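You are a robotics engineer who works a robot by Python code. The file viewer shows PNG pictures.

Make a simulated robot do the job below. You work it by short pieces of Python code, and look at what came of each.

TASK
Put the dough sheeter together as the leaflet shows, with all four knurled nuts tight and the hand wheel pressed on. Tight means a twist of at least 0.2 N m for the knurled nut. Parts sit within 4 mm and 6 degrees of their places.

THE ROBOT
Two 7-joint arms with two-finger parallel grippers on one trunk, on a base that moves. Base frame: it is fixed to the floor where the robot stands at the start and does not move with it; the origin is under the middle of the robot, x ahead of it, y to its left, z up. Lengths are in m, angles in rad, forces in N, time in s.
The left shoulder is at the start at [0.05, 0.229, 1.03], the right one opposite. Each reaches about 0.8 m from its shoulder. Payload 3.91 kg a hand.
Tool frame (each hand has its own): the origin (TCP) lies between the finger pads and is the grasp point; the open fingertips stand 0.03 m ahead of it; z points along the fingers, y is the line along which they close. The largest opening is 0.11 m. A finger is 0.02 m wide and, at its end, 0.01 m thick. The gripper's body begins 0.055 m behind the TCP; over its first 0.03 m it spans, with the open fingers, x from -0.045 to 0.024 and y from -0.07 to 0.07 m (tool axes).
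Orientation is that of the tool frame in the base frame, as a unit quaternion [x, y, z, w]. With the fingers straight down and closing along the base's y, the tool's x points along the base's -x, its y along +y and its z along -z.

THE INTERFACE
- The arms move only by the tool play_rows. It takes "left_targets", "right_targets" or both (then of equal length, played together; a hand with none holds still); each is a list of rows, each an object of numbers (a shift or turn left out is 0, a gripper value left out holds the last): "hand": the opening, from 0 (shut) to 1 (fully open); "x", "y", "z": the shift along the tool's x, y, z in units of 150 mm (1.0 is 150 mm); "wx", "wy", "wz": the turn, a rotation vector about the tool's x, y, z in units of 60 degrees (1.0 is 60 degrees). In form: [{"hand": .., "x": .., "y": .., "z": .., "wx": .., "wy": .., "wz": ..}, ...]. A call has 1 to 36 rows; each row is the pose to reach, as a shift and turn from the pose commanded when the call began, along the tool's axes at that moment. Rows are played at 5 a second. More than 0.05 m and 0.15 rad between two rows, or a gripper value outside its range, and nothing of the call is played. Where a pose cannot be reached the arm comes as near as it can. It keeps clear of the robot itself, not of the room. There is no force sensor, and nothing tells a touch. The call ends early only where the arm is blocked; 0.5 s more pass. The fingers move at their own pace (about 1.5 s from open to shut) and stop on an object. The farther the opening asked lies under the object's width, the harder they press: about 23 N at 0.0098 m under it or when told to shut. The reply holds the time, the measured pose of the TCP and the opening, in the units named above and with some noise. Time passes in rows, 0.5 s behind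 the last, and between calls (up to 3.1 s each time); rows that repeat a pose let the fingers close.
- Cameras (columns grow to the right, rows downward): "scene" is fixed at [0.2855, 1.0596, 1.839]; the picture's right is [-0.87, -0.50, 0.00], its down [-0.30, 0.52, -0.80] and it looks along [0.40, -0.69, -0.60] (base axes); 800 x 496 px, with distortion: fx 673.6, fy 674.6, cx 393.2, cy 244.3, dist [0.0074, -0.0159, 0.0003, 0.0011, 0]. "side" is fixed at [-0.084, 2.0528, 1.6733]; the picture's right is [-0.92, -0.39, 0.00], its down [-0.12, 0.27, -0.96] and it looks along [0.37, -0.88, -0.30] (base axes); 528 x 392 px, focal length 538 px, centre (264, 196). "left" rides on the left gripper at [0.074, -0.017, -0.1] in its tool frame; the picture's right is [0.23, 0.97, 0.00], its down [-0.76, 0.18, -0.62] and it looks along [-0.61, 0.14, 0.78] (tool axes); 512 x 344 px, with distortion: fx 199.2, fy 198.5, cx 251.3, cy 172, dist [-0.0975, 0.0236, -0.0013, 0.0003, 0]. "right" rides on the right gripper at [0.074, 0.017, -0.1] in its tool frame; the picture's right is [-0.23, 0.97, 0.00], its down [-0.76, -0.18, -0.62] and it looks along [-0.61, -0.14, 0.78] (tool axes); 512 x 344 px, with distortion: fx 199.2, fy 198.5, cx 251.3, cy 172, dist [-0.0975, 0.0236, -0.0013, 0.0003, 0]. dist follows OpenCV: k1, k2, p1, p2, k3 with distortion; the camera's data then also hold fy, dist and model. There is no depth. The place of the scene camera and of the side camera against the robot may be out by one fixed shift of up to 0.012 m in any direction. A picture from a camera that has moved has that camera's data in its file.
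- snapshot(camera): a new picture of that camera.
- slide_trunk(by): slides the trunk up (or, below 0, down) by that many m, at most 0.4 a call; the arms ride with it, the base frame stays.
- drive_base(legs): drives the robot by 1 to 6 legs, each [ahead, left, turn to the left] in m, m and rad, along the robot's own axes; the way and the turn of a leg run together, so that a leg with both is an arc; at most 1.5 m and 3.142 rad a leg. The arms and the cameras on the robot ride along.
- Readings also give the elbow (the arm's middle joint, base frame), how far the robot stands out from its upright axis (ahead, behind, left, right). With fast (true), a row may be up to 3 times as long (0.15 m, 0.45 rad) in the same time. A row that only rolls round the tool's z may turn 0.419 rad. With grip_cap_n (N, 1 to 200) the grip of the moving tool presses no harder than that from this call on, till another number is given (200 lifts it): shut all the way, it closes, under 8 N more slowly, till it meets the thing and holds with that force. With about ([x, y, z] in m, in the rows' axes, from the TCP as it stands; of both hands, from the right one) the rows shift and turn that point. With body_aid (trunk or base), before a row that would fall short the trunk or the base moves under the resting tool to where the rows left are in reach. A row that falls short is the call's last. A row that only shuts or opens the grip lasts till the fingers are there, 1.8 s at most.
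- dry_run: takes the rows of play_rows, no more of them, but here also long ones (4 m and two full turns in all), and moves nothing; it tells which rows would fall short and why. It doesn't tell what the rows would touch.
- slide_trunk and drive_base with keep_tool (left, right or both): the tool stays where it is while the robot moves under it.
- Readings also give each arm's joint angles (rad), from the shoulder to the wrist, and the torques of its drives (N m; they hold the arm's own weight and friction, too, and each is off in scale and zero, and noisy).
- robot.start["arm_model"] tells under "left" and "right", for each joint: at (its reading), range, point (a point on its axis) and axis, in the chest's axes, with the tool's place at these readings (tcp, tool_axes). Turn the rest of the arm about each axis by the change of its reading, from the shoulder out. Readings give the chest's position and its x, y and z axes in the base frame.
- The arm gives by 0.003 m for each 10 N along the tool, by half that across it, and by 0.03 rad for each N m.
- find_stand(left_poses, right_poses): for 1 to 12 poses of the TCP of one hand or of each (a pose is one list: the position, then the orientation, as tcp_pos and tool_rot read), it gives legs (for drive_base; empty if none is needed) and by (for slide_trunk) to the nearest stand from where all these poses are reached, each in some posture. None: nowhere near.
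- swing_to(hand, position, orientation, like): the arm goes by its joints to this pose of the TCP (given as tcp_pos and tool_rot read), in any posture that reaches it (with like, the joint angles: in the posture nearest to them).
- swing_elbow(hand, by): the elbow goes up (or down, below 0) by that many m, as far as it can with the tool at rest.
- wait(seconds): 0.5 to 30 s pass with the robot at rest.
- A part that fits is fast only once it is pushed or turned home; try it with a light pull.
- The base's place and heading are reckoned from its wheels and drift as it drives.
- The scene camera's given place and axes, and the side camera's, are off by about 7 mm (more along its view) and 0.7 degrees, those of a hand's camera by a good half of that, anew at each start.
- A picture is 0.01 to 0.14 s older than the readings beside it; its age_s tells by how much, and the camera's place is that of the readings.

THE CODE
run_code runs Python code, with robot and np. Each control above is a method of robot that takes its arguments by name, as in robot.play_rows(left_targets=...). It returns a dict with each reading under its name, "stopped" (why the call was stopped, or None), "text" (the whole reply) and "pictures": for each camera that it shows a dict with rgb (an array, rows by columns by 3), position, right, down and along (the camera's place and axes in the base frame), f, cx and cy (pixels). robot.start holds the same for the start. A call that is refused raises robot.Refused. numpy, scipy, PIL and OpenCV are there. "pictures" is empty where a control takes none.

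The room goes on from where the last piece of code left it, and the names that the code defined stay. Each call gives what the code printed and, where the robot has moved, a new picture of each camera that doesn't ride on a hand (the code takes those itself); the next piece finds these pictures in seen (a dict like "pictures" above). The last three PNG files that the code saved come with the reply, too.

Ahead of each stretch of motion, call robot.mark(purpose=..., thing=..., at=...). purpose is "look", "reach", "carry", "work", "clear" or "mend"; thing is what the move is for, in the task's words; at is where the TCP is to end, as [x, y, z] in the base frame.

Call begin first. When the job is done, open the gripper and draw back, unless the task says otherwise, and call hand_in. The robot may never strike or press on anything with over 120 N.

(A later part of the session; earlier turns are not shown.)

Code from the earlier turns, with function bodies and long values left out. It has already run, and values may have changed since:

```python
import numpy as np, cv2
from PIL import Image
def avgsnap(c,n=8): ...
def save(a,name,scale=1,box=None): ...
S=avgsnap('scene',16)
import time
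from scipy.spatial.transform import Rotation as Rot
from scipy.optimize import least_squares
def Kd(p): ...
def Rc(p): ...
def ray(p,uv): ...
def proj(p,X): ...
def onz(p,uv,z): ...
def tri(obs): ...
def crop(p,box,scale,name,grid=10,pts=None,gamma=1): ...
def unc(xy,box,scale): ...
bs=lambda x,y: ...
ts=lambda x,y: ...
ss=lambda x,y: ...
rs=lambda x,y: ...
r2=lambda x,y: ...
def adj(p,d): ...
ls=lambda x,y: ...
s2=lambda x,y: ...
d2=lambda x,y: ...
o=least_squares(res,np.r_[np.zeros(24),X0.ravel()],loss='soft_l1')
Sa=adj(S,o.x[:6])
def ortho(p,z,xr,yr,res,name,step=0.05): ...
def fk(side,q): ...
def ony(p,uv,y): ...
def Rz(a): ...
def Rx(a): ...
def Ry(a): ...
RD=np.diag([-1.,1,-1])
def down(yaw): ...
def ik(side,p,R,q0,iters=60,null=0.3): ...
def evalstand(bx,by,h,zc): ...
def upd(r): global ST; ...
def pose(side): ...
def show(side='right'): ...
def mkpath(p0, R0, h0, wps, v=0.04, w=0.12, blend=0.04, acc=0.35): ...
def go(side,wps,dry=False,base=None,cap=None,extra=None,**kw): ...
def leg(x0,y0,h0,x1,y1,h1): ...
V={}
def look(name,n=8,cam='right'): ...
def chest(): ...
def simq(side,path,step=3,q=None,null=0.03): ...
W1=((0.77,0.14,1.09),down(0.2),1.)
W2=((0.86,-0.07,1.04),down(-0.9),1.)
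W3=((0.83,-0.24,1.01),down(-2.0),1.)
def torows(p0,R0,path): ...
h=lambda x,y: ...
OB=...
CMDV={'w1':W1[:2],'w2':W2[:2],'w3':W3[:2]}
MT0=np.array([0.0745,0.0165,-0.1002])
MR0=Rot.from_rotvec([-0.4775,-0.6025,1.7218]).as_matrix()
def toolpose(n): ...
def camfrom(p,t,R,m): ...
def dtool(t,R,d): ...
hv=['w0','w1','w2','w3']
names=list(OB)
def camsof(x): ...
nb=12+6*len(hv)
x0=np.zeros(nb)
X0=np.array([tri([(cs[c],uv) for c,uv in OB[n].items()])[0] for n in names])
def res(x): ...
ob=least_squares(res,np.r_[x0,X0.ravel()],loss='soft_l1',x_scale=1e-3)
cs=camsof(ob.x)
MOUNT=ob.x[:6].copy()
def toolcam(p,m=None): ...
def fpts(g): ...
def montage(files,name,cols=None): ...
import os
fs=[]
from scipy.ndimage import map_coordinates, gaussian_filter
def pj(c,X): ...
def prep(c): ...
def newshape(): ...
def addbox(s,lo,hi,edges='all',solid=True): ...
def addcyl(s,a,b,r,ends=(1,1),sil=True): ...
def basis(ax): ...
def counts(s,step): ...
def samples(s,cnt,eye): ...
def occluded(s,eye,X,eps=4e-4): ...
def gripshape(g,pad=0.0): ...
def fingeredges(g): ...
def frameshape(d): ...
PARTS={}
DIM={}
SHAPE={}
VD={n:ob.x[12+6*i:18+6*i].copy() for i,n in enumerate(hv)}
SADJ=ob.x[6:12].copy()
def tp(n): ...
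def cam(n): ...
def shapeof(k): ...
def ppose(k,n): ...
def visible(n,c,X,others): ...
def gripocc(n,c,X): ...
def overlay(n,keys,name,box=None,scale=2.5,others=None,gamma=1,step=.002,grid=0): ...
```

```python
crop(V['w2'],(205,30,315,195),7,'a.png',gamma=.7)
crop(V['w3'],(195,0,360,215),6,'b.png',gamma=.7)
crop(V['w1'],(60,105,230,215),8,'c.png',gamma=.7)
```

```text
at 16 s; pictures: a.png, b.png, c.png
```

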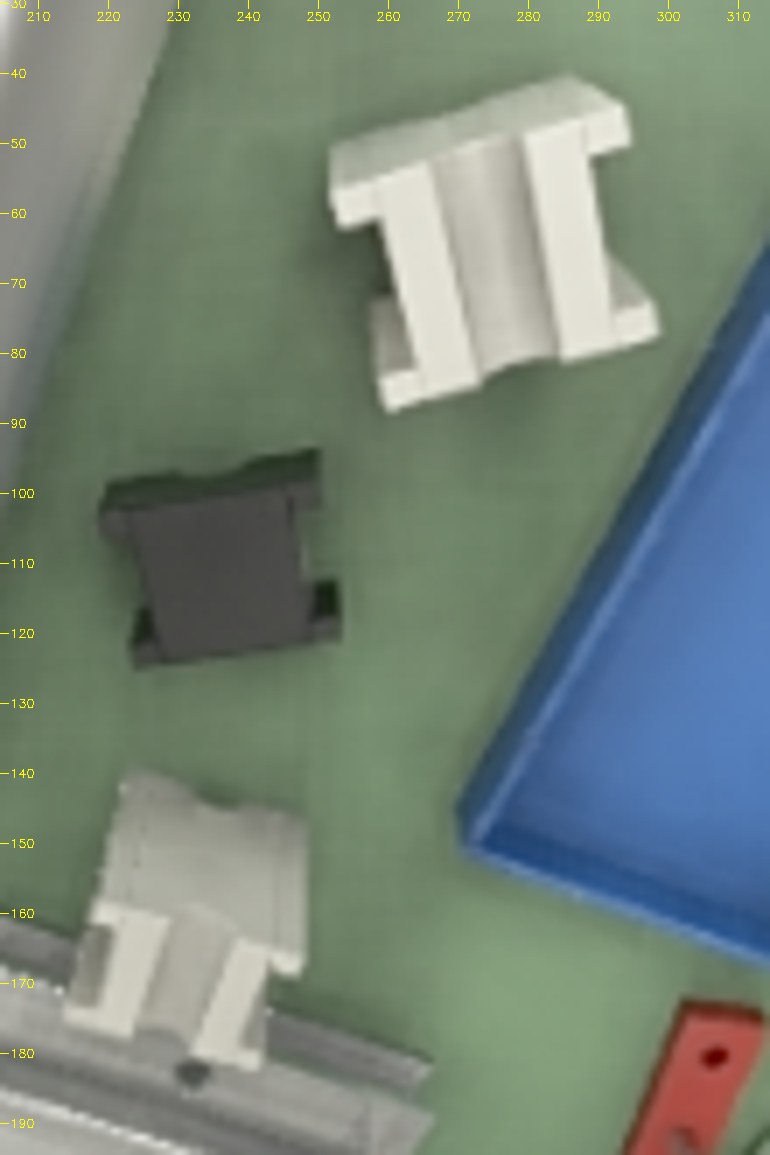

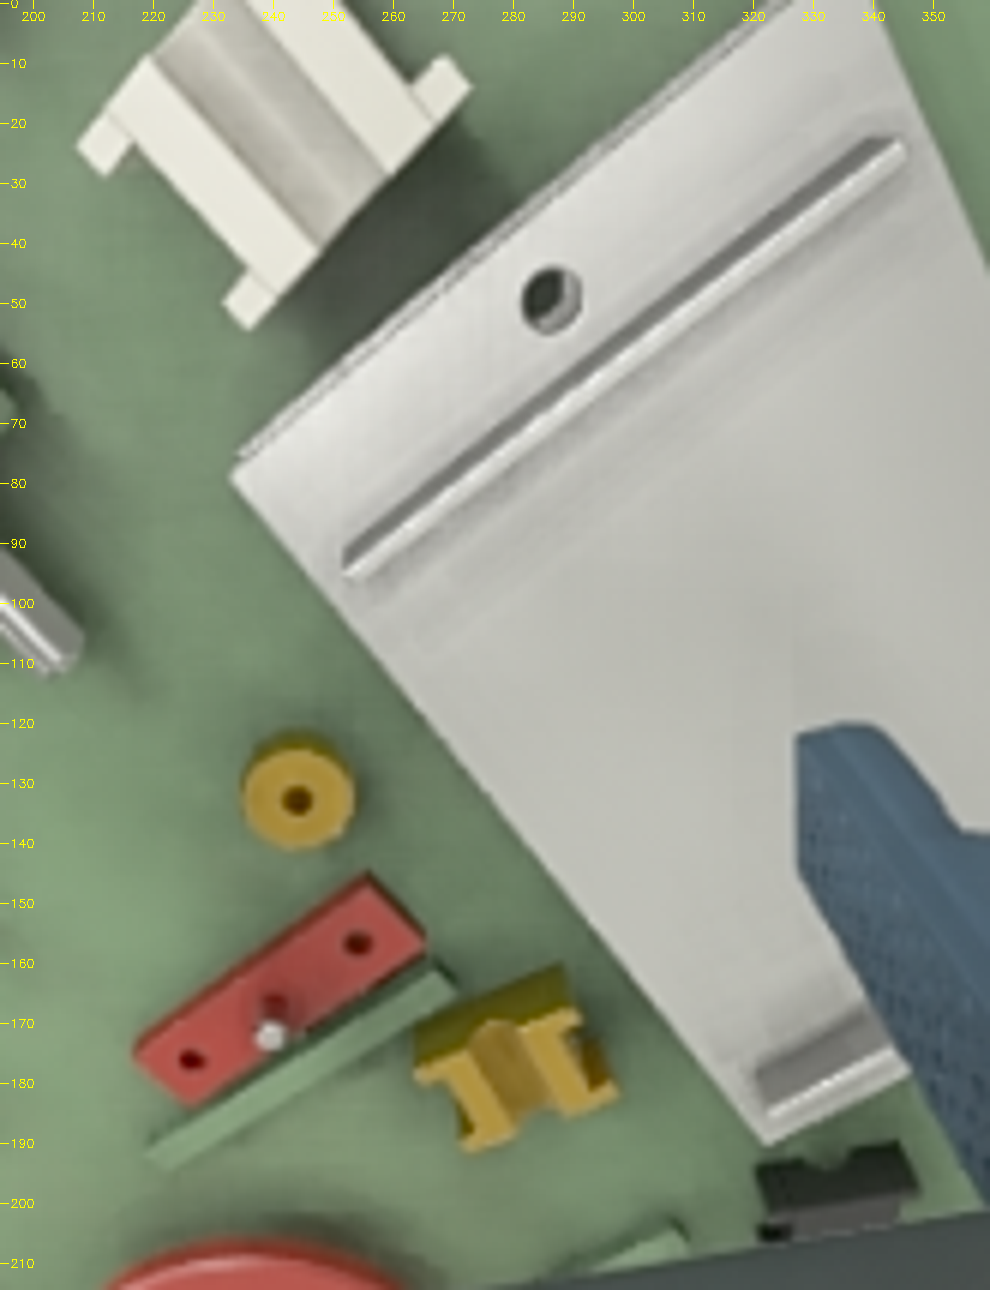

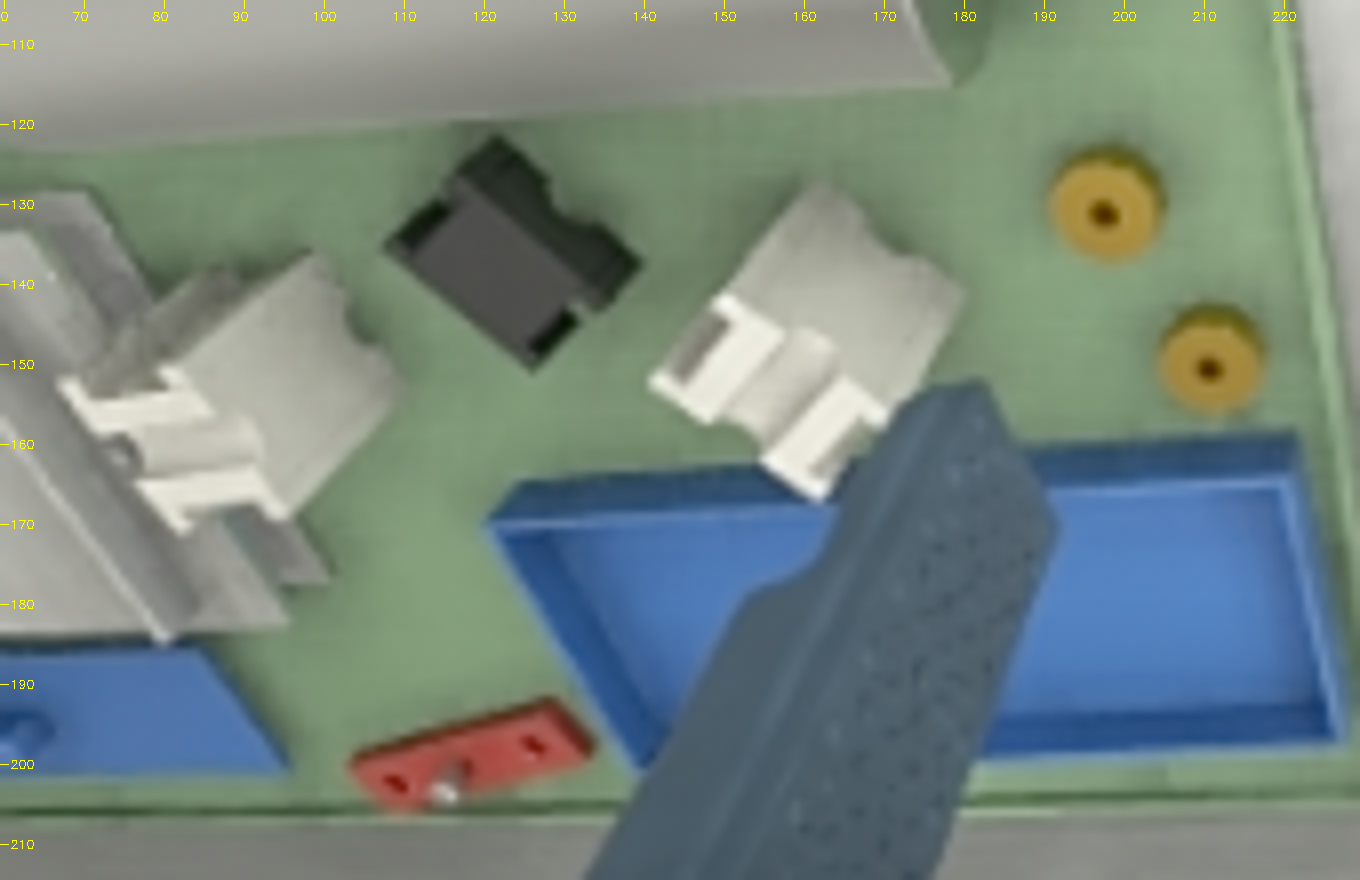

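```python
c2=lambda x,y: unc((x,y),(205,30),7); c3=lambda x,y: unc((x,y),(195,0),6); c1=lambda x,y: unc((x,y),(60,105),8)
C={n:cam(n) for n in ['w0','w1','w2','w3','S']}
def T_(**k):
    X,r=tri([(C[n],uv) for n,uv in k.items()]); return X,np.abs(r).max()
print('white1 a',T_(w2=c2(331,192),w1=c1(724,293)),'b',T_(w2=c2(387,412),w1=c1(648,383)),'c',T_(w2=c2(660,334),w1=c1(820,503)))
print(onz(C['w2'],np.array([c2(331,192),c2(623,105),c2(660,334),c2(387,412),c2(381,218),c2(590,158),c2(612,310),c2(413,372)]),0.926))
print('white2',T_(w2=c2(66,1016),w1=c1(57,381),w3=c3(247,330)),T_(w2=c2(258,1069),w1=c1(183,533),w3=c3(472,86)),T_(w2=c2(93,904),w1=c1(172,367),w3=c3(77,146)))
print('black1',T_(w2=c2(134,668),w1=c1(385,245)),T_(w2=c2(342,638),w1=c1(535,371)), 'bottom',T_(w2=c2(108,482),w1=c1(497,135)),T_(w2=c2(320,449),w1=c1(641,263)))
print('brass1 top',onz(C['w3'],np.array([c3(415,1072),c3(578,1008),c3(619,1097),c3(467,1153)]),0.888),'bottom',onz(C['w3'],np.array([c3(415,1016),c3(564,963)]),0.870))
print('black2 bottom',onz(C['w3'],np.array([c3(756,1162),c3(899,1141)]),0.870))
print('table corners',T_(w3=c3(230,477),w1=c1(25,231)),T_(w1=c1(288,624),w2=c2(433,1115)),T_(w3=c3(768,1146),S=ts(872,203)),T_(w3=h(1000,376),w0=h(87,314)))
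print(onz(C['w3'],np.array([c3(230,477),c3(768,1146),h(1000,376),c3(346,578),c3(906,148),c3(551,300),c3(345,545),c3(868,137),c3(755,1072),c3(766,1117)]),0.8905))
print('lower table',T_(w1=c1(332,580),w2=c2(433,1071)),onz(C['w1'],c1(88,192),0.875))
print('rib top',T_(w3=c3(906,148),w1=c1(165,640)),T_(w3=c3(346,578),S=ts(718,345)))
print('roller ends',T_(w1=h(477,103),w0=h(512,145),S=ts(709,777)),T_(w2=h(302,403),w0=h(150,85),S=ts(973,424)),T_(w1=h(502,244),w0=h(508,231),S=ts(553,717)),T_(w3=h(513,272),w0=h(219,187),w1=h(106,275)))
print('wheel handle top',T_(w2=h(167,565),S=ts(1247,229)), 'wheel centre',T_(w2=h(246,530),S=ts(1157,287)))
print('lid handle',T_(w3=h(1062,232),S=ts(546,181),w1=h(137,494)))
print('bridge pin',T_(w3=c3(271,1036),S=ts(934,345)))
print('green sticks',T_(w3=c3(155,1160),w2=h(288,463)),T_(w3=c3(445,982),w0=h(110,170)),onz(C['w3'],c3(680,1243),.876))
```

```text
white1 a (array([ 0.8364, -0.0242,  0.9239]), np.float64(0.3)) b (array([ 0.857 , -0.0481,  0.9235]), np.float64(0.2)) c (array([ 0.8877, -0.0202,  0.9248]), np.float64(0.5))
[[ 0.836  -0.0242  0.926 ]
 [ 0.8664  0.0025  0.926 ]
 [ 0.887  -0.0204  0.926 ]
 [ 0.8564 -0.0477  0.926 ]
 [ 0.8437 -0.0242  0.926 ]
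 [ 0.8658 -0.005   0.926 ]
 [ 0.8789 -0.0206  0.926 ]
 [ 0.8572 -0.0409  0.926 ]]
white2 (array([ 0.8521, -0.1842,  0.9219]), np.float64(0.6)) (array([ 0.8937, -0.1796,  0.9221]), np.float64(1.0)) (array([ 0.8485, -0.1535,  0.9234]), np.float64(0.7))
black1 (array([ 0.8401, -0.1204,  0.8896]), np.float64(0.4)) (array([ 0.8735, -0.0974,  0.8909]), np.float64(0.1)) bottom (array([ 0.8227, -0.0942,  0.8735]), np.float64(0.2)) (array([ 0.8562, -0.0719,  0.8736]), np.float64(0.3))
brass1 top [[ 0.7747 -0.3353  0.888 ]
 [ 0.8167 -0.3425  0.888 ]
 [ 0.8105 -0.3733  0.888 ]
 [ 0.7692 -0.3663  0.888 ]] bottom [[ 0.7773 -0.333   0.87  ]
 [ 0.8162 -0.3418  0.87  ]]
black2 bottom [[ 0.824  -0.4357  0.87  ]
 [ 0.8605 -0.4537  0.87  ]]
table corners (array([ 0.8308, -0.202 ,  0.8934]), np.float64(0.2)) (array([ 0.9446, -0.1957,  0.8978]), np.float64(0.1)) (array([ 0.8347, -0.4047,  0.8955]), np.float64(0.0)) (array([ 0.9469, -0.3897,  0.9064]), np.float64(0.3))
[[ 0.83   -0.2024  0.8905]
 [ 0.8337 -0.41    0.8905]
 [ 0.9523 -0.4057  0.8905]
 [ 0.8351 -0.229   0.8905]
 [ 0.9453 -0.2274  0.8905]
 [ 0.8895 -0.2129  0.8905]
 [ 0.8386 -0.2241  0.8905]
 [ 0.9411 -0.2226  0.8905]
 [ 0.842  -0.3844  0.8905]
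 [ 0.8377 -0.4001  0.8905]]
lower table (array([ 0.9498, -0.2015,  0.8734]), np.float64(0.1)) [ 0.8306 -0.2002  0.875 ]
rib top (array([ 0.9403, -0.223 ,  0.908 ]), np.float64(0.5)) (array([ 0.8385, -0.2248,  0.9062]), np.float64(0.4))
roller ends (array([0.7057, 0.0606, 0.8955]), np.float64(1.4)) (array([ 0.7113, -0.2455,  0.8926]), np.float64(0.7)) (array([0.7783, 0.0634, 0.9005]), np.float64(0.8)) (array([ 0.7859, -0.2063,  0.8971]), np.float64(0.6))
wheel handle top (array([ 0.6365, -0.4097,  0.9374]), np.float64(0.3)) wheel centre (array([ 0.6734, -0.3964,  0.8988]), np.float64(0.2))
lid handle (array([ 0.9955, -0.3399,  0.892 ]), np.float64(0.9))
bridge pin (array([ 0.7553, -0.3035,  0.8897]), np.float64(0.4))
green sticks (array([ 0.6958, -0.3244,  0.8788]), np.float64(0.2)) (array([ 0.7942, -0.3206,  0.8828]), np.float64(0.0)) [ 0.7926 -0.4466  0.876 ]
at 16 s; pictures: none, as the robot has not moved
```

```python
A_=np.array
def blockshape(d,top=True,bot=True):
    s=newshape(); a,b,c,f,H,g=d['a'],d['b'],d['c'],d['f'],d['H'],d['g']
    s['boxes']+=[(A_([-c,-b,0]),A_([c,b,H]))]+[(A_([-a,min(sv*f,sv*b),0]),A_([a,max(sv*f,sv*b),H])) for sv in (-1,1)]
    for z,gr in ((H,top),(0,bot)):
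        for su in (-1,1):
            s['segs'].append(((su*c,-f,z),(su*c,f,z)))
            if gr and z>0: s['segs'].append(((su*g,-b,z),(su*g,b,z)))
            for sv in (-1,1):
                s['segs']+=[((su*(g if gr else 0),sv*b,z),(su*a,sv*b,z)),((su*a,sv*b,z),(su*a,sv*f,z)),((su*a,sv*f,z),(su*c,sv*f,z))]
    for su in (-1,1):
        for sv in (-1,1): s['segs']+=[((su*a,sv*b,0),(su*a,sv*b,H)),((su*a,sv*f,0),(su*a,sv*f,H))]
    return s
SHAPE['white']=blockshape; SHAPE['brass']=lambda d:blockshape(d,True,False); SHAPE['black']=lambda d:blockshape(d,False,True)
for k,H in (('white',.052),('brass',.018),('black',.018)): DIM[k]=dict(a=.0205,b=.0157,c=.0147,f=.011,H=H,g=.007)
def nutshape(d):
    s=newshape(); addcyl(s,(0,0,0),(0,0,d['H']),d['r']); s['circ'].append((A_([0,0,d['H']]),A_([0,0,1.]),d['rh'])); return s
SHAPE['nut']=nutshape; DIM['nut']=dict(r=.012,H=.012,rh=.003)
def bridgeshape(d):
    s=newshape(); addbox(s,A_([-d['a'],-d['b'],0]),A_([d['a'],d['b'],d['H']])); addcyl(s,(0,0,d['H']),(0,0,d['H']+d['lp']),d['rp'],(0,1))
    for su in (-1,1): s['circ'].append((A_([su*d['us'],0,d['H']]),A_([0,0,1.]),d['rh']))
    return s
SHAPE['bridge']=bridgeshape; DIM['bridge']=dict(a=.04,b=.011,H=.007,lp=.011,rp=.0035,us=.028,rh=.0037)
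def trayshape(d):
    s=newshape(); a,b,H,t=d['a'],d['b'],d['H'],d['t']
    addbox(s,A_([-a,-b,0]),A_([a,b,H]),'all',False); addbox(s,A_([-a+t,-b+t,t]),A_([a-t,b-t,H]),'t',False)
    for sg in (-1,1): addbox(s,A_([sg*a,-b,0]),A_([sg*(a-t),b,H]),''); addbox(s,A_([-a,sg*b,0]),A_([a,sg*(b-t),H]),'')
    addbox(s,A_([-a,-b,0]),A_([a,b,t]),''); return s
SHAPE['btray']=trayshape; DIM['btray']=dict(a=.047,b=.1035,H=.017,t=.003)
def hopshape(d):
    s=trayshape(d)
    for sg in (-1,1):
        addbox(s,A_([-d['ta'],sg*d['b'],0]),A_([d['ta'],sg*d['tb'],d['tt']]),'t'); s['circ'].append((A_([0,sg*d['vh'],d['tt']]),A_([0,0,1.]),d['rh']))
    return s
SHAPE['hopper']=hopshape; DIM['hopper']=dict(a=.023,b=.089,H=.038,t=.0025,ta=.012,tb=.129,tt=.003,vh=.1175,rh=.0045)
def rollshape(d):
    s=newshape(); addcyl(s,(0,-d['b'],0),(0,d['b'],0),d['r']); addcyl(s,(0,d['b'],0),(0,d['l1'],0),d['rs'],(0,1)); addcyl(s,(0,-d['b'],0),(0,-d['l2'],0),d['rs'],(0,1)); return s
SHAPE['roll1']=SHAPE['roll2']=rollshape; DIM['roll1']=dict(b=.098,r=.028,l1=.135,l2=.172,rs=.006); DIM['roll2']=dict(b=.098,r=.028,l1=.135,l2=.135,rs=.006)
def tableshape(d):
    s=newshape(); addbox(s,A_([-d['a'],-d['b'],0]),A_([d['a'],d['b'],d['H']]))
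    for sg in (-1,1):
        addbox(s,A_([d['r0'],sg*(d['vr']-d['tr']),d['H']]),A_([d['r1'],sg*(d['vr']+d['tr']),d['H']+d['hr']]),'tv'); s['circ'].append((A_([d['uh'],sg*d['vh'],d['H']]),A_([0,0,1.]),d['rh']))
    return s
SHAPE['table']=tableshape; DIM['table']=dict(a=.058,b=.102,H=.004,r0=-.051,r1=.051,vr=.080,tr=.002,hr=.013,uh=0.,vh=.091,rh=.005)
def lidshape(d):
    s=newshape(); addbox(s,A_([-d['a'],-d['b'],d['z0']]),A_([d['a'],d['b'],d['H']]),'t'); addbox(s,A_([-d['ha'],-d['hb'],d['H']]),A_([d['ha'],d['hb'],d['H']+d['hh']]),'t'); return s
SHAPE['lid']=lidshape; DIM['lid']=dict(a=.024,b=.089,z0=.005,H=.008,ha=.005,hb=.022,hh=.012)
def wheelshape(d):
    s=newshape(); addcyl(s,(0,0,d['z0']),(0,0,d['z1']),d['r']); addcyl(s,(d['e'],0,d['z1']),(d['e'],0,d['z2']),d['rh'],(0,1)); addcyl(s,(0,0,0),(0,0,d['z0']),d['rb'],(1,0)); return s
SHAPE['wheel']=wheelshape; DIM['wheel']=dict(z0=.02,z1=.028,r=.052,e=.04,z2=.066,rh=.007,rb=.014)
ZT=0.872
def put(k,kind,x,y,yaw,z=None): PARTS[k]=dict(kind=kind,p=A_([x,y,ZT if z is None else z]),R=Rz(np.radians(yaw)))
put('white1','white',.8615,-.0225,41.5); put('white2','white',.871,-.1665,6.4); put('black1','black',.848,-.096,34); put('black2','black',.835,-.459,-26)
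put('brass1','brass',.793,-.3543,-9.7); put('brass2','brass',.908,-.437,0)
put('nutA','nut',.8431,.0419,0); put('nutB','nut',.8822,.0597,0); put('nutC','nut',.798,-.2603,0); put('nutD','nut',.6437,-.2708,0)
put('bridge1','bridge',.7553,-.303,2.7); put('bridge2','bridge',1.0165,-.1893,-71.8)
put('btray','btray',.959,-.0247,1.6); put('hopper','hopper',.6307,-.0667,1.4)
put('roll1','roll1',.708,-.073,1.3,ZT+.026); put('roll2','roll2',.782,-.0715,1.5,ZT+.026)
put('table1','table',.8905,-.302,1.1,.889); put('table2','table',.8905,-.302,1.1); put('lid','lid',.9955,-.3385,1.3); put('wheel','wheel',.6734,-.3964,-160)
ALL=[k for k in PARTS]
overlay('w2',ALL,'a.png',(0,0,460,240),3.2,gamma=.8,step=.003); overlay('w3',ALL,'b.png',(0,0,480,240),3.1,gamma=.8,step=.003); overlay('S',ALL,'c.png',(305,130,595,330),5,gamma=.8,step=.004)
```

```text
at 16 s; pictures: a.png, b.png, c.png
```

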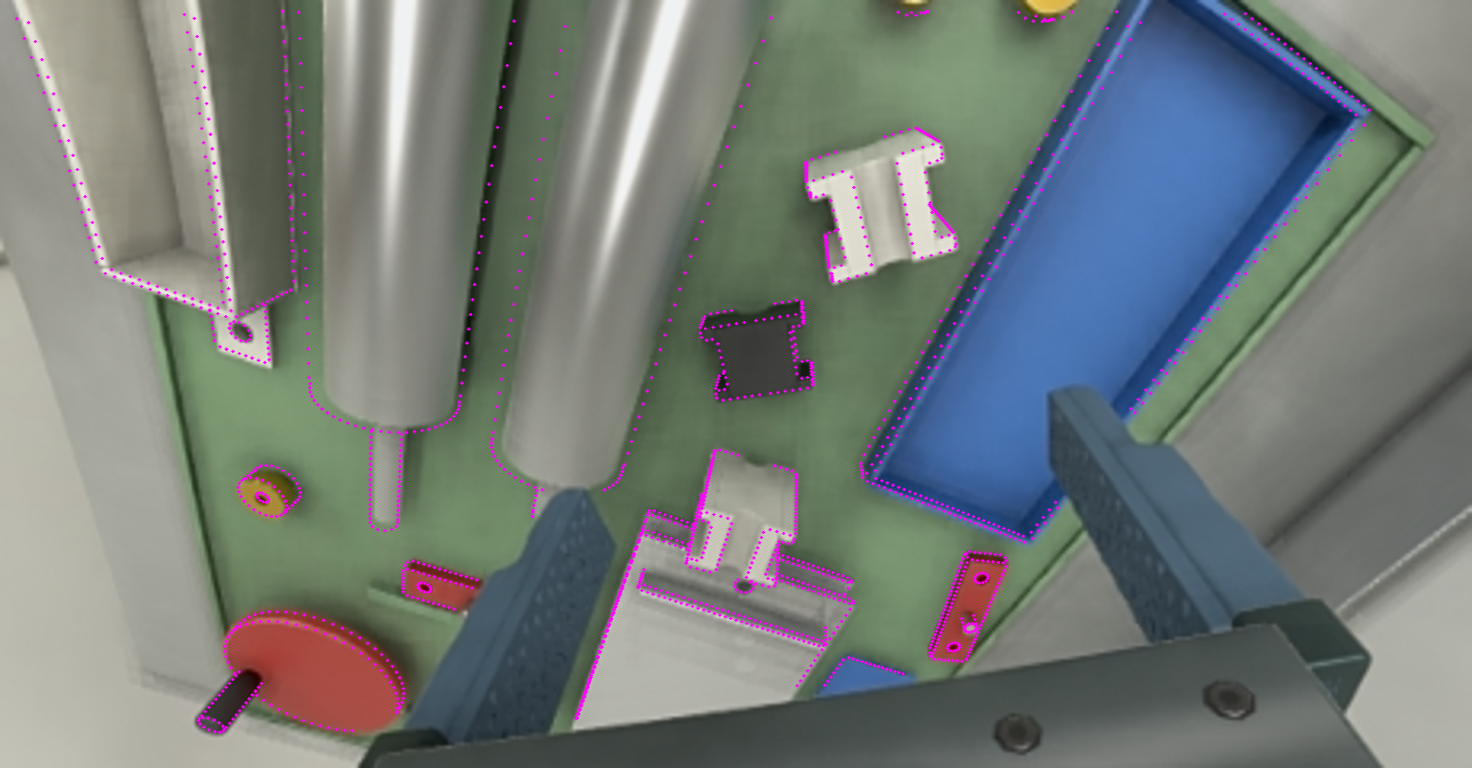

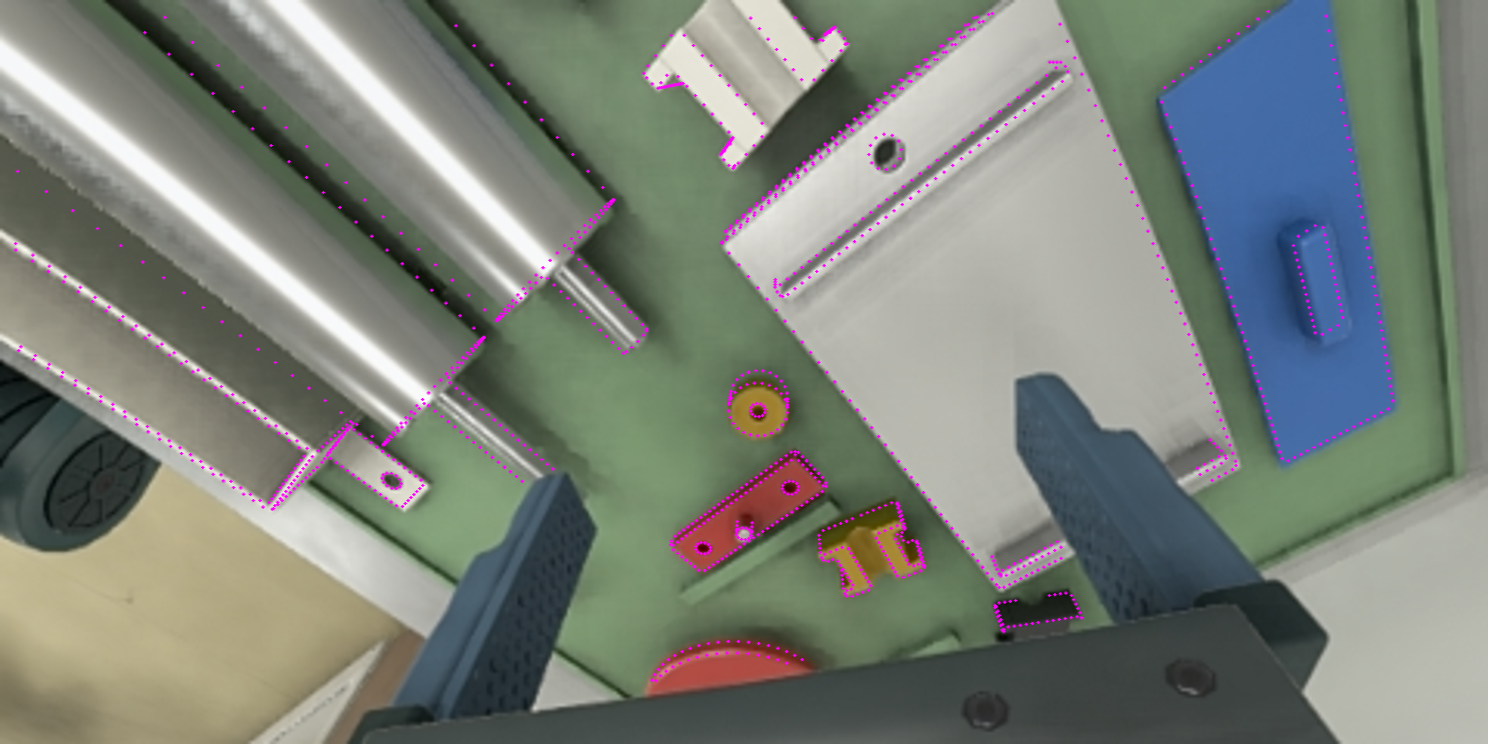

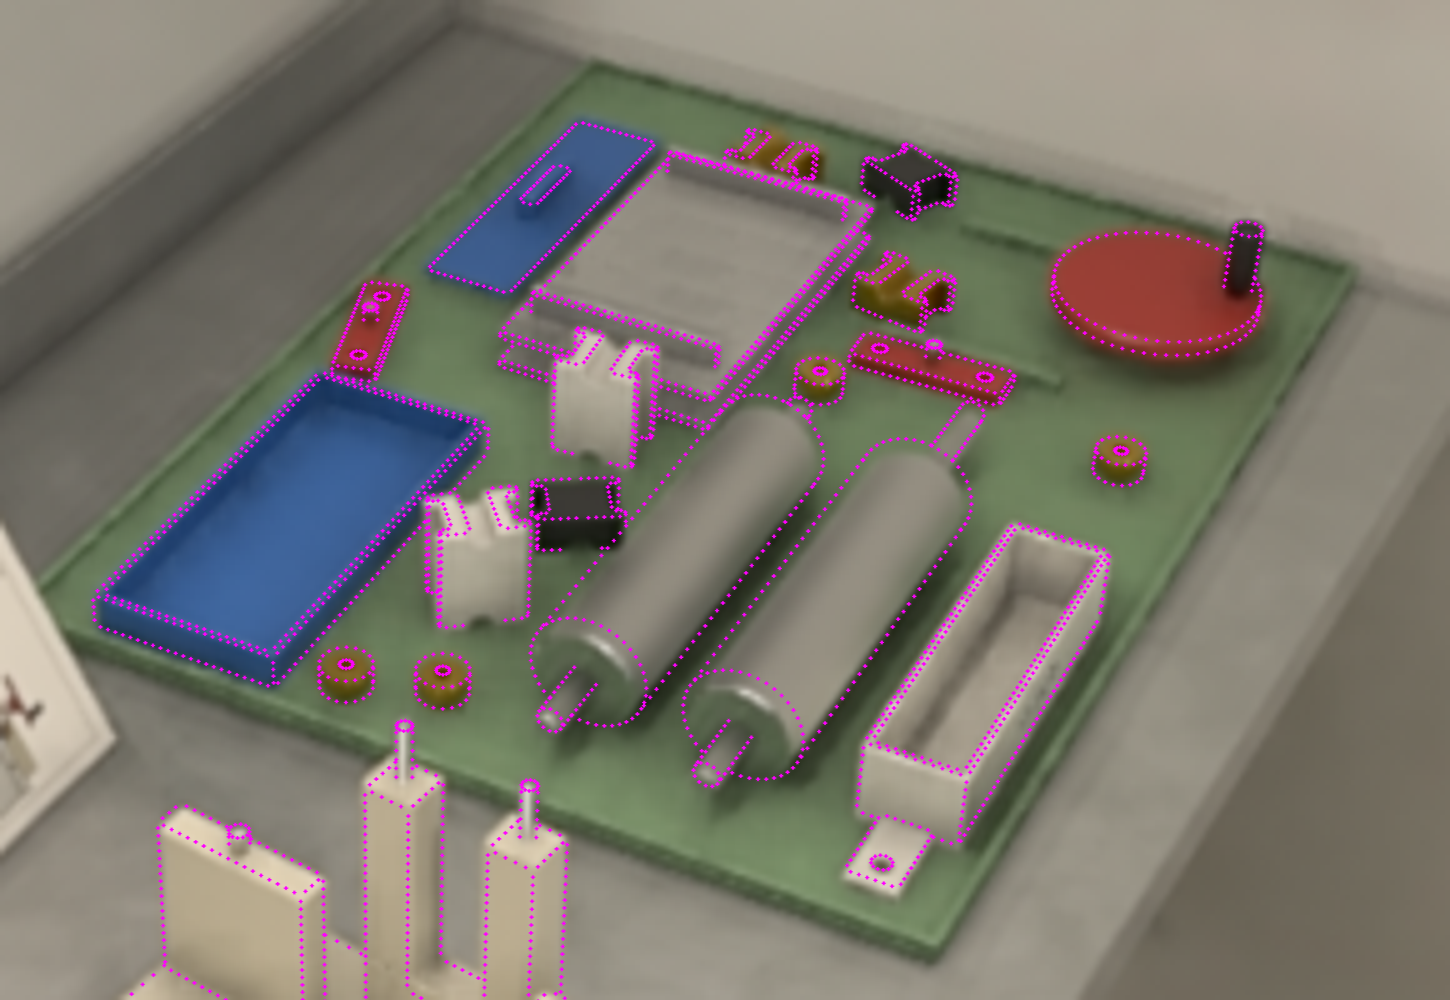

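```python
PRESENT=list(ALL)
for n in ['w0','w1','w2','w3','S']: V[n]['parts']=list(ALL)
FING=dict(dg=0.,dz=0.)
def measure(n,k,rad,step=.0025,thr=5.):
    c=cam(n)
    if k=='fing':
        s=fingeredges(V[n]['st']['right_finger_gap']+V[n].get('dg',0.)); p,R=tp(n)
    else: s=shapeof(k); p,R=ppose(k,n)
    dist=np.linalg.norm(c['position']-p); cnt=counts(s,max(step*.5,2.0*dist/c['f']))
    X,T=samples(s,cnt,R.T@(c['position']-p)); X=X@R.T+p; T=T@R.T
    if k=='fing': ok=visible(n,c,X,[q for q in V[n]['parts'] if PARTS[q].get('intool')])&~occluded(dict(boxes=[(A_([-.01,min(sy*g_/2,sy*(g_/2+.01)),-.05]),A_([.01,max(sy*g_/2,sy*(g_/2+.01)),.03])) for g_ in [V[n]['st']['right_finger_gap']+V[n].get('dg',0.)] for sy in (-1,1)],cyls=[]),R.T@(c['position']-p),(X-p)@R)
    else: ok=visible(n,c,X,V[n]['parts'])&~gripocc(n,c,X)
    uv=pj(c,X); t=pj(c,X+1e-4*T)-uv; tl=np.linalg.norm(t,axis=1); ok&=tl>0.15*1e-4*c['f']/dist; t=t/tl[:,None].clip(1e-12); nn=np.c_[-t[:,1],t[:,0]]
    idx=np.where(ok)[0]
    if len(idx)<3: return None
    if 'sm' not in V[n]: V[n]['sm']=np.stack([gaussian_filter(V[n]['rgb'][...,i].astype(float),.45) for i in range(3)])
    o=np.arange(-rad-.75,rad+.76,.25); prof=0
    for a in (-.8,0,.8):
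        Q=uv[idx,None,:]+o[None,:,None]*nn[idx,None,:]+a*t[idx,None,:]
        prof=prof+np.stack([map_coordinates(V[n]['sm'][i],[Q[...,1],Q[...,0]],order=1,mode='nearest') for i in range(3)],-1)/3
    prof=gaussian_filter(prof,(0,1.5,0),mode='nearest')
    g=np.linalg.norm(prof[:,2:]-prof[:,:-2],axis=2)/.5; oo=o[1:-1]
    pk=(g[:,1:-1]>=g[:,:-2])&(g[:,1:-1]>g[:,2:]); sc=np.where(pk,g[:,1:-1]*np.exp(-.5*(oo[1:-1]/(.7*rad))**2),0); j=sc.argmax(1)+1; ar=np.arange(len(idx))
    gm=g[ar,j]; off=oo[j]+.25*.5*(g[ar,j-1]-g[ar,j+1])/(g[ar,j-1]-2*gm+g[ar,j+1]-1e-9)
    # drop samples that have another, differently placed model edge within 1.6 px
    from scipy.spatial import cKDTree
    good=(sc.max(1)>0)&(gm>thr)&(abs(off)<=rad)
    du=uv[idx][:,None,:]-uv[idx][None,:,:]; dn=abs((du*nn[idx][:,None,:]).sum(2)); dt=abs((du*t[idx][:,None,:]).sum(2))
    crowd=((dn>.45)&(dn<1.8)&(dt<1.3)).any(1)
    w=np.minimum(1,gm/25)*np.where(crowd,.3,1)
    idx=idx[good]
    if len(idx)<3: return None
    return dict(n=n,k=k,cnt=cnt,idx=idx,nn=nn[idx],m=(uv[idx]*nn[idx]).sum(1)+off[good],w=w[good])
def bres(b):
    n,k=b['n'],b['k']; c=cam(n)
    if k=='fing': s=fingeredges(V[n]['st']['right_finger_gap']+V[n].get('dg',0.)); p,R=tp(n)
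    else: s=shapeof(k); p,R=ppose(k,n)
    X,_=samples(s,b['cnt'],R.T@(c['position']-p)); X=X[b['idx']]@R.T+p
    return (pj(c,X)*b['nn']).sum(1)-b['m']
def bump(P,e):
    global MOUNT,SADJ,ZT
    if P[0]=='mount': MOUNT[P[1]]+=e
    elif P[0]=='scene': SADJ[P[1]]+=e
    elif P[0]=='view': VD.setdefault(P[1],np.zeros(6))[P[2]]+=e
    elif P[0]=='dg': V[P[1]]['dg']=V[P[1]].get('dg',0.)+e
    elif P[0]=='dim':
        for kd in P[1]:
            for nm in ([P[2]] if isinstance(P[2],str) else P[2]): DIM[kd][nm]+=e
    elif P[0]=='pose':
        for k in P[1]:
            if P[2]<3: PARTS[k]['p']=PARTS[k]['p']+e*np.eye(3)[P[2]]
            else: PARTS[k]['R']=Rot.from_rotvec(e*np.eye(3)[P[2]-3]).as_matrix()@PARTS[k]['R']
def touches(P,b):
    sc=V[b['n']]['f']>600
    if P[0]=='mount': return not sc
    if P[0]=='scene': return sc
    if P[0]=='view': return P[1]==b['n'] and b['k']!='fing'
    if P[0]=='dg': return P[1]==b['n'] and b['k']=='fing'
    if b['k']=='fing': return False
    if P[0]=='dim': return PARTS[b['k']]['kind'] in P[1]
    return b['k'] in P[1]
def priorof(P,acc):
    if P[0]=='mount': return MOUNT[P[1]],(.003 if P[1]<3 else .005)
    if P[0]=='scene': return SADJ[P[1]],.02
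    if P[0]=='view': return VD.setdefault(P[1],np.zeros(6))[P[2]],V[P[1]].get('sp',(.0007,.003))[P[2]>2]
    if P[0]=='dg': return V[P[1]].get('dg',0.),.0004
    if P[0]=='dim': return acc,.002
    return acc,(.01 if P[2]<3 else .1)
def fit(pairs,params,rads=(3,2,1.5,1.2),sig=.45,verbose=True):
    acc=np.zeros(len(params))
    for rad in rads:
        B=[b for b in (measure(n,k,rad) for n,k in pairs) if b]
        Js=[]
        for b in B:
            r=bres(b); cols=[j for j,P in enumerate(params) if touches(P,b)]; J=np.zeros((len(r),len(cols)))
            for i,j in enumerate(cols): bump(params[j],1e-5); J[:,i]=(bres(b)-r)/1e-5; bump(params[j],-1e-5)
            Js.append((r,cols,J))
        dx=np.zeros(len(params)); pr=[priorof(P,a) for P,a in zip(params,acc)]
        for it in range(8):
            Hh=np.diag([1/s**2 for v,s in pr]); g=A_([v/s**2 for v,s in pr])
            for b,(r,cols,J) in zip(B,Js):
                rr=r+J@dx[cols]; w=b['w']/sig**2/(1+(rr/(.25*rad))**2)*(.5 if V[b['n']]['f']>600 else 1)/2
                Hh[np.ix_(cols,cols)]+=J.T@(J*w[:,None]); g[cols]+=J.T@(w*r)
            dx=-np.linalg.solve(Hh,g)
        for P,e in zip(params,dx): bump(P,e)
        acc+=dx
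    sd=np.sqrt(np.diag(np.linalg.inv(Hh)))
    if verbose:
        for n in dict.fromkeys(b['n'] for b in B):
            print(n,' '.join('%s:%d/%.2f'%(b['k'],len(b['idx']),np.median(abs(bres(b)))) for b in B if b['n']==n), 'VD',VD.get(n))
    return acc,sd
def yawof(R): return np.degrees(np.arctan2(R[1,0],R[0,0]))
def posep(k,d=(0,1,5)): return [('pose',(k,),i) for i in d]
def viewp(n): return [('view',n,i) for i in range(6)]
MP=[('mount',i) for i in range(6)]; SP=[('scene',i) for i in range(6)]
for k in ('roll1','roll2'): DIM[k]['r']=.025; DIM[k]['rs']=.0055; PARTS[k]['p'][2]=ZT+.024; PARTS[k]['p'][0]+=.001
PARTS['brass2']['p'][:2]=[.903,-.442]; PARTS['brass2']['R']=Rz(np.radians(-10))
BL=('white','brass','black')
def dimparams():
    D=[('dim',('frame',),n) for n in DIM['frame'] if n!='pt']+[('dim',BL,n) for n in 'abcfg']+[('dim',(k,),'H') for k in BL]
    for kd in ('nut','bridge','btray','hopper','table','lid','wheel'): D+=[('dim',(kd,),n) for n in DIM[kd] if (kd,n) not in (('lid','z0'),('wheel','rb'))]
    D+=[('dim',('roll1','roll2'),n) for n in ('b','r','rs','l1')]+[('dim',('roll1',),'l2'),('dim',('roll2',),'l2')]
    return D
ontray=tuple(k for k in ALL if k not in('frame','roll1','roll2','table1'))
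PP=[p for k in ALL for p in posep(k,(0,1) if 'nut' in k else (0,1,5))]+[('pose',ontray,2),('pose',('frame',),2),('pose',('roll1','roll2'),2),('pose',('table1',),2)]
views=['w0','w1','w2','w3']
pairs=[(n,k) for n in views+['S'] for k in ALL]+[(n,'fing') for n in views]
t0=time.time(); params=MP+SP+[p for n in views for p in viewp(n)]+PP+dimparams()
acc,sd=fit(pairs,params); print(time.time()-t0)
print('MOUNT',MOUNT,sd[:6],'SADJ',SADJ)
def report(keys=None,dims=True):
    for k in keys or PRESENT: print('%8s'%k,PARTS[k]['p'],'yaw %.2f'%yawof(PARTS[k]['R']))
    if dims:
        for kd in DIM: print(kd,{a:round(b*1000,1) for a,b in ((a,float(b)) for a,b in DIM[kd].items())})
report()
```

```text
w0 frame:671/0.24 white1:93/0.21 white2:85/0.22 black1:56/0.15 brass1:56/0.14 brass2:44/0.18 nutA:35/0.12 nutB:35/0.13 nutC:35/0.22 bridge1:87/0.15 bridge2:85/0.21 btray:159/0.16 hopper:119/0.15 roll1:146/0.17 roll2:134/0.18 table1:230/0.17 table2:85/0.22 lid:64/0.12 fing:187/0.17 VD [-0.0002 -0.0011 -0.0004 -0.0002  0.     -0.0028]
w1 frame:652/0.15 white1:109/0.11 white2:106/0.17 black1:89/0.12 nutA:48/0.14 nutB:46/0.14 nutC:36/0.18 bridge1:12/0.30 bridge2:93/0.16 btray:172/0.16 hopper:11/0.12 roll1:153/0.15 roll2:155/0.18 table1:192/0.20 table2:77/0.29 lid:77/0.10 fing:174/0.17 VD [-0.0004  0.0002  0.0004  0.0016 -0.0012  0.0003]
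w2 white1:170/0.10 white2:159/0.17 black1:114/0.22 nutB:8/0.21 nutD:44/0.20 bridge1:41/0.22 bridge2:122/0.14 btray:234/0.09 hopper:169/0.14 roll1:117/0.11 roll2:77/0.15 table1:195/0.13 table2:120/0.13 lid:13/0.24 wheel:98/0.14 fing:194/0.25 VD [ 0.0003  0.0004 -0.0005  0.0011 -0.0035 -0.0002]
w3 white2:98/0.12 black2:31/0.23 brass1:118/0.19 nutC:58/0.25 bridge1:147/0.09 hopper:203/0.14 roll1:115/0.14 roll2:108/0.24 table1:372/0.09 table2:74/0.09 lid:121/0.09 wheel:34/0.14 fing:165/0.18 VD [ 0.0002  0.0006  0.0005  0.0021 -0.0012 -0.0026]
S frame:1082/0.21 white1:105/0.25 white2:102/0.29 black1:67/0.27 black2:54/0.38 brass1:70/0.33 brass2:53/0.38 nutA:39/0.22 nutB:40/0.22 nutC:35/0.39 nutD:36/0.28 bridge1:102/0.21 bridge2:103/0.18 btray:260/0.16 hopper:291/0.35 roll1:154/0.20 roll2:139/0.26 table1:299/0.35 table2:115/0.26 lid:95/0.08 wheel:127/0.26 VD None
15.353956699371338
MOUNT [ 0.0036  0.0004  0.0006  0.0021 -0.0014  0.0048] [0.0002 0.0002 0.0002 0.001  0.0013 0.0015] SADJ [ 0.0004 -0.0015 -0.0128 -0.0016  0.0144 -0.0115]
   frame [0.7416 0.3505 0.8742] yaw -6.26
  white1 [ 0.8641 -0.0234  0.8691] yaw 40.71
  white2 [ 0.8718 -0.1679  0.8691] yaw 6.17
  black1 [ 0.8496 -0.0973  0.8691] yaw 33.52
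  black2 [ 0.8345 -0.4611  0.8691] yaw -25.61
  brass1 [ 0.7933 -0.3534  0.8691] yaw -9.83
  brass2 [ 0.9042 -0.4406  0.8691] yaw -11.78
    nutA [0.8435 0.0434 0.8691] yaw 0.00
    nutB [0.8837 0.0604 0.8691] yaw 0.00
    nutC [ 0.7979 -0.2627  0.8691] yaw 0.00
    nutD [ 0.643  -0.2723  0.8691] yaw 0.00
 bridge1 [ 0.7555 -0.3038  0.8691] yaw 2.42
 bridge2 [ 1.0182 -0.1912  0.8691] yaw -73.34
   btray [ 0.961  -0.0254  0.8691] yaw 2.27
  hopper [ 0.6309 -0.0671  0.8691] yaw 1.47
   roll1 [ 0.7091 -0.0728  0.8919] yaw 0.84
   roll2 [ 0.7836 -0.0718  0.8919] yaw 0.89
  table1 [ 0.8915 -0.3043  0.8902] yaw 0.77
  table2 [ 0.892  -0.3067  0.8691] yaw 0.74
     lid [ 0.9987 -0.3461  0.8691] yaw 0.78
   wheel [ 0.6724 -0.398   0.8691] yaw -161.04
frame {'pa': 123.7, 'pb': 138.7, 'pt': 10.0, 'vp': 117.5, 'pv': 9.3, 'us': 27.6, 'pu': 11.8, 'hs': 33.2, 'hp': 124.4, 'ls': 29.0, 'rs': 2.3, 'w0': 50.1, 'w1': 120.8, 'vw': 91.6, 'wv': 7.4, 'hw': 74.5, 'up': 86.2, 'lp': 10.6, 'rp': 2.6}
white {'a': 20.9, 'b': 16.1, 'c': 15.0, 'f': 10.9, 'H': 50.2, 'g': 6.7}
brass {'a': 20.9, 'b': 16.1, 'c': 15.0, 'f': 10.9, 'H': 18.8, 'g': 6.7}
black {'a': 20.9, 'b': 16.1, 'c': 15.0, 'f': 10.9, 'H': 17.7, 'g': 6.7}
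nut {'r': 11.3, 'H': 13.1, 'rh': 3.0}
bridge {'a': 39.6, 'b': 11.1, 'H': 7.1, 'lp': 11.8, 'rp': 3.5, 'us': 27.6, 'rh': 3.2}
btray {'a': 45.5, 'b': 103.5, 'H': 16.4, 't': 0.0}
hopper {'a': 23.9, 'b': 89.7, 'H': 37.2, 't': 3.1, 'ta': 11.9, 'tb': 131.2, 'tt': 2.7, 'vh': 117.6, 'rh': 4.4}
roll1 {'b': 99.9, 'r': 24.9, 'l1': 133.2, 'l2': 170.7, 'rs': 5.8}
roll2 {'b': 99.9, 'r': 24.9, 'l1': 133.2, 'l2': 135.7, 'rs': 5.8}
table {'a': 59.5, 'b': 104.1, 'H': 0.3, 'r0': -51.5, 'r1': 51.7, 'vr': 81.2, 'tr': 1.5, 'hr': 12.7, 'uh': 0.0, 'vh': 91.0, 'rh': 5.0}
lid {'a': 25.7, 'b': 91.4, 'z0': 5.0, 'H': 5.5, 'ha': 4.3, 'hb': 22.8, 'hh': 12.9}
wheel {'z0': 26.3, 'z1': 26.7, 'r': 54.2, 'e': 40.0, 'z2': 67.0, 'rh': 8.4, 'rb': 14.0}
at 16 s; pictures: none, as the robot has not moved
```

```python
DIM['btray']['t']=.0025; DIM['table']['H']=.003; PARTS['table1']['p'][2]=.8875; DIM['wheel']['z0']=.021; DIM['wheel']['z1']=.029
tc=toolcam(V['w3'])
def onx(p,uv,x):
    v=ray(p,uv);o=p['position'];return o+v*(x-o[0])/v[0]
for uv in [(341,120.5),(350,131),(354.5,137.5),(365,138.5),(375,149),h(1005,473),h(1031,468),h(1070,514),h(1000,488),h(1085,606)]: print(uv,onx(tc,uv,.01),onx(tc,uv,.014),onx(tc,uv,.02))
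# left gripper in the first scene picture, in its own tool axes
tl=np.array(robot.start['left_tcp_pos']); off=ony(Sa,s2(160,746),tl[1]+.065)-(tl+[0,.065,-.03]); print('off',off)
for nm,xy,y in [('cam right',(495,485),-.002),('cam bottom',(450,511),-.002),('cam left',(422,478),-.002),('cam top',(468,436),-.03),('box low front',(137,520),.02),('box top',(165,440),-.02),('housing front',(160,582),.065),('housing back',(262,614),.065),('teal front',(172,550),.06)]:
    X=ony(Sa,s2(*xy),tl[1]+y)-off-tl; print(nm,RD@X)
for n in ['w1s','w2s','w3s']: V[n]['parts']=list(ALL)
crop(V['w3s'],(405,55,505,195),7,'/tmp/c/1.bmp',gamma=.6); t,R=tp('w2'); u=proj(cam('S'),t); print(u)
b=(int(u[0])-50,int(u[1])-115,int(u[0])+50,int(u[1])+25); crop(V['w2s'],b,7,'/tmp/c/2.bmp',gamma=.6)
montage(['/tmp/c/1.bmp','/tmp/c/2.bmp'],'a.png')
t,R=tp('w1'); u=proj(cam('S'),t); b=(int(u[0])-60,int(u[1])-135,int(u[0])+80,int(u[1])+25)
pts=[t+R@A_(q) for q in [(.078,.017,-.1),(.1,.017,-.1),(.11,.017,-.12),(-.045,.0,-.075),(.024,.07,-.055),(-.024,.07,-.055),(0,.065,.03)]]
crop(V['w1s'],b,7,'b.png',gamma=.6,pts=proj(cam('S'),A_(pts)))
```

```text
(341, 120.5) [0.01   0.0636 0.0267] [0.014  0.0609 0.0193] [0.02   0.0567 0.0082]
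(350, 131) [0.01   0.0637 0.011 ] [0.014  0.0609 0.0045] [ 0.02    0.0568 -0.0052]
(354.5, 137.5) [0.01   0.0632 0.0029] [ 0.014   0.0605 -0.0031] [ 0.02    0.0564 -0.0122]
(365, 138.5) [ 0.01    0.0681 -0.0002] [ 0.014   0.0651 -0.006 ] [ 0.02    0.0606 -0.0148]
(375, 149) [ 0.01    0.0684 -0.0117] [ 0.014   0.0654 -0.0169] [ 0.02    0.0608 -0.0246]
[401.5 188.7] [ 0.01    0.0655 -0.0419] [ 0.014   0.0626 -0.0453] [ 0.02    0.0583 -0.0504]
[411.9 186.7] [ 0.01    0.0699 -0.0418] [ 0.014   0.0668 -0.0452] [ 0.02    0.0621 -0.0503]
[427.5 205.1] [ 0.01    0.0697 -0.0522] [ 0.014   0.0666 -0.055 ] [ 0.02    0.062  -0.0591]
[399.5 194.7] [ 0.01    0.063  -0.0449] [ 0.014   0.0603 -0.0481] [ 0.02    0.0562 -0.0529]
[433.5 241.9] [ 0.01    0.0623 -0.0668] [ 0.014   0.0597 -0.0687] [ 0.02    0.0557 -0.0716]
off [-0.0005  0.      0.0002]
cam right [ 0.0974 -0.002  -0.1186]
cam bottom [ 0.0844 -0.002  -0.0997]
cam left [ 0.0686 -0.002  -0.1125]
cam top [ 0.0814 -0.03   -0.1236]
box low front [-0.0427  0.02   -0.0626]
box top [-0.0439 -0.02   -0.0857]
housing front [-0.0216  0.065  -0.0627]
housing back [ 0.0243  0.065  -0.0618]
teal front [-0.0209  0.06   -0.0782]
[412.5306 178.363 ]
at 16 s; pictures: a.png, b.png
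```

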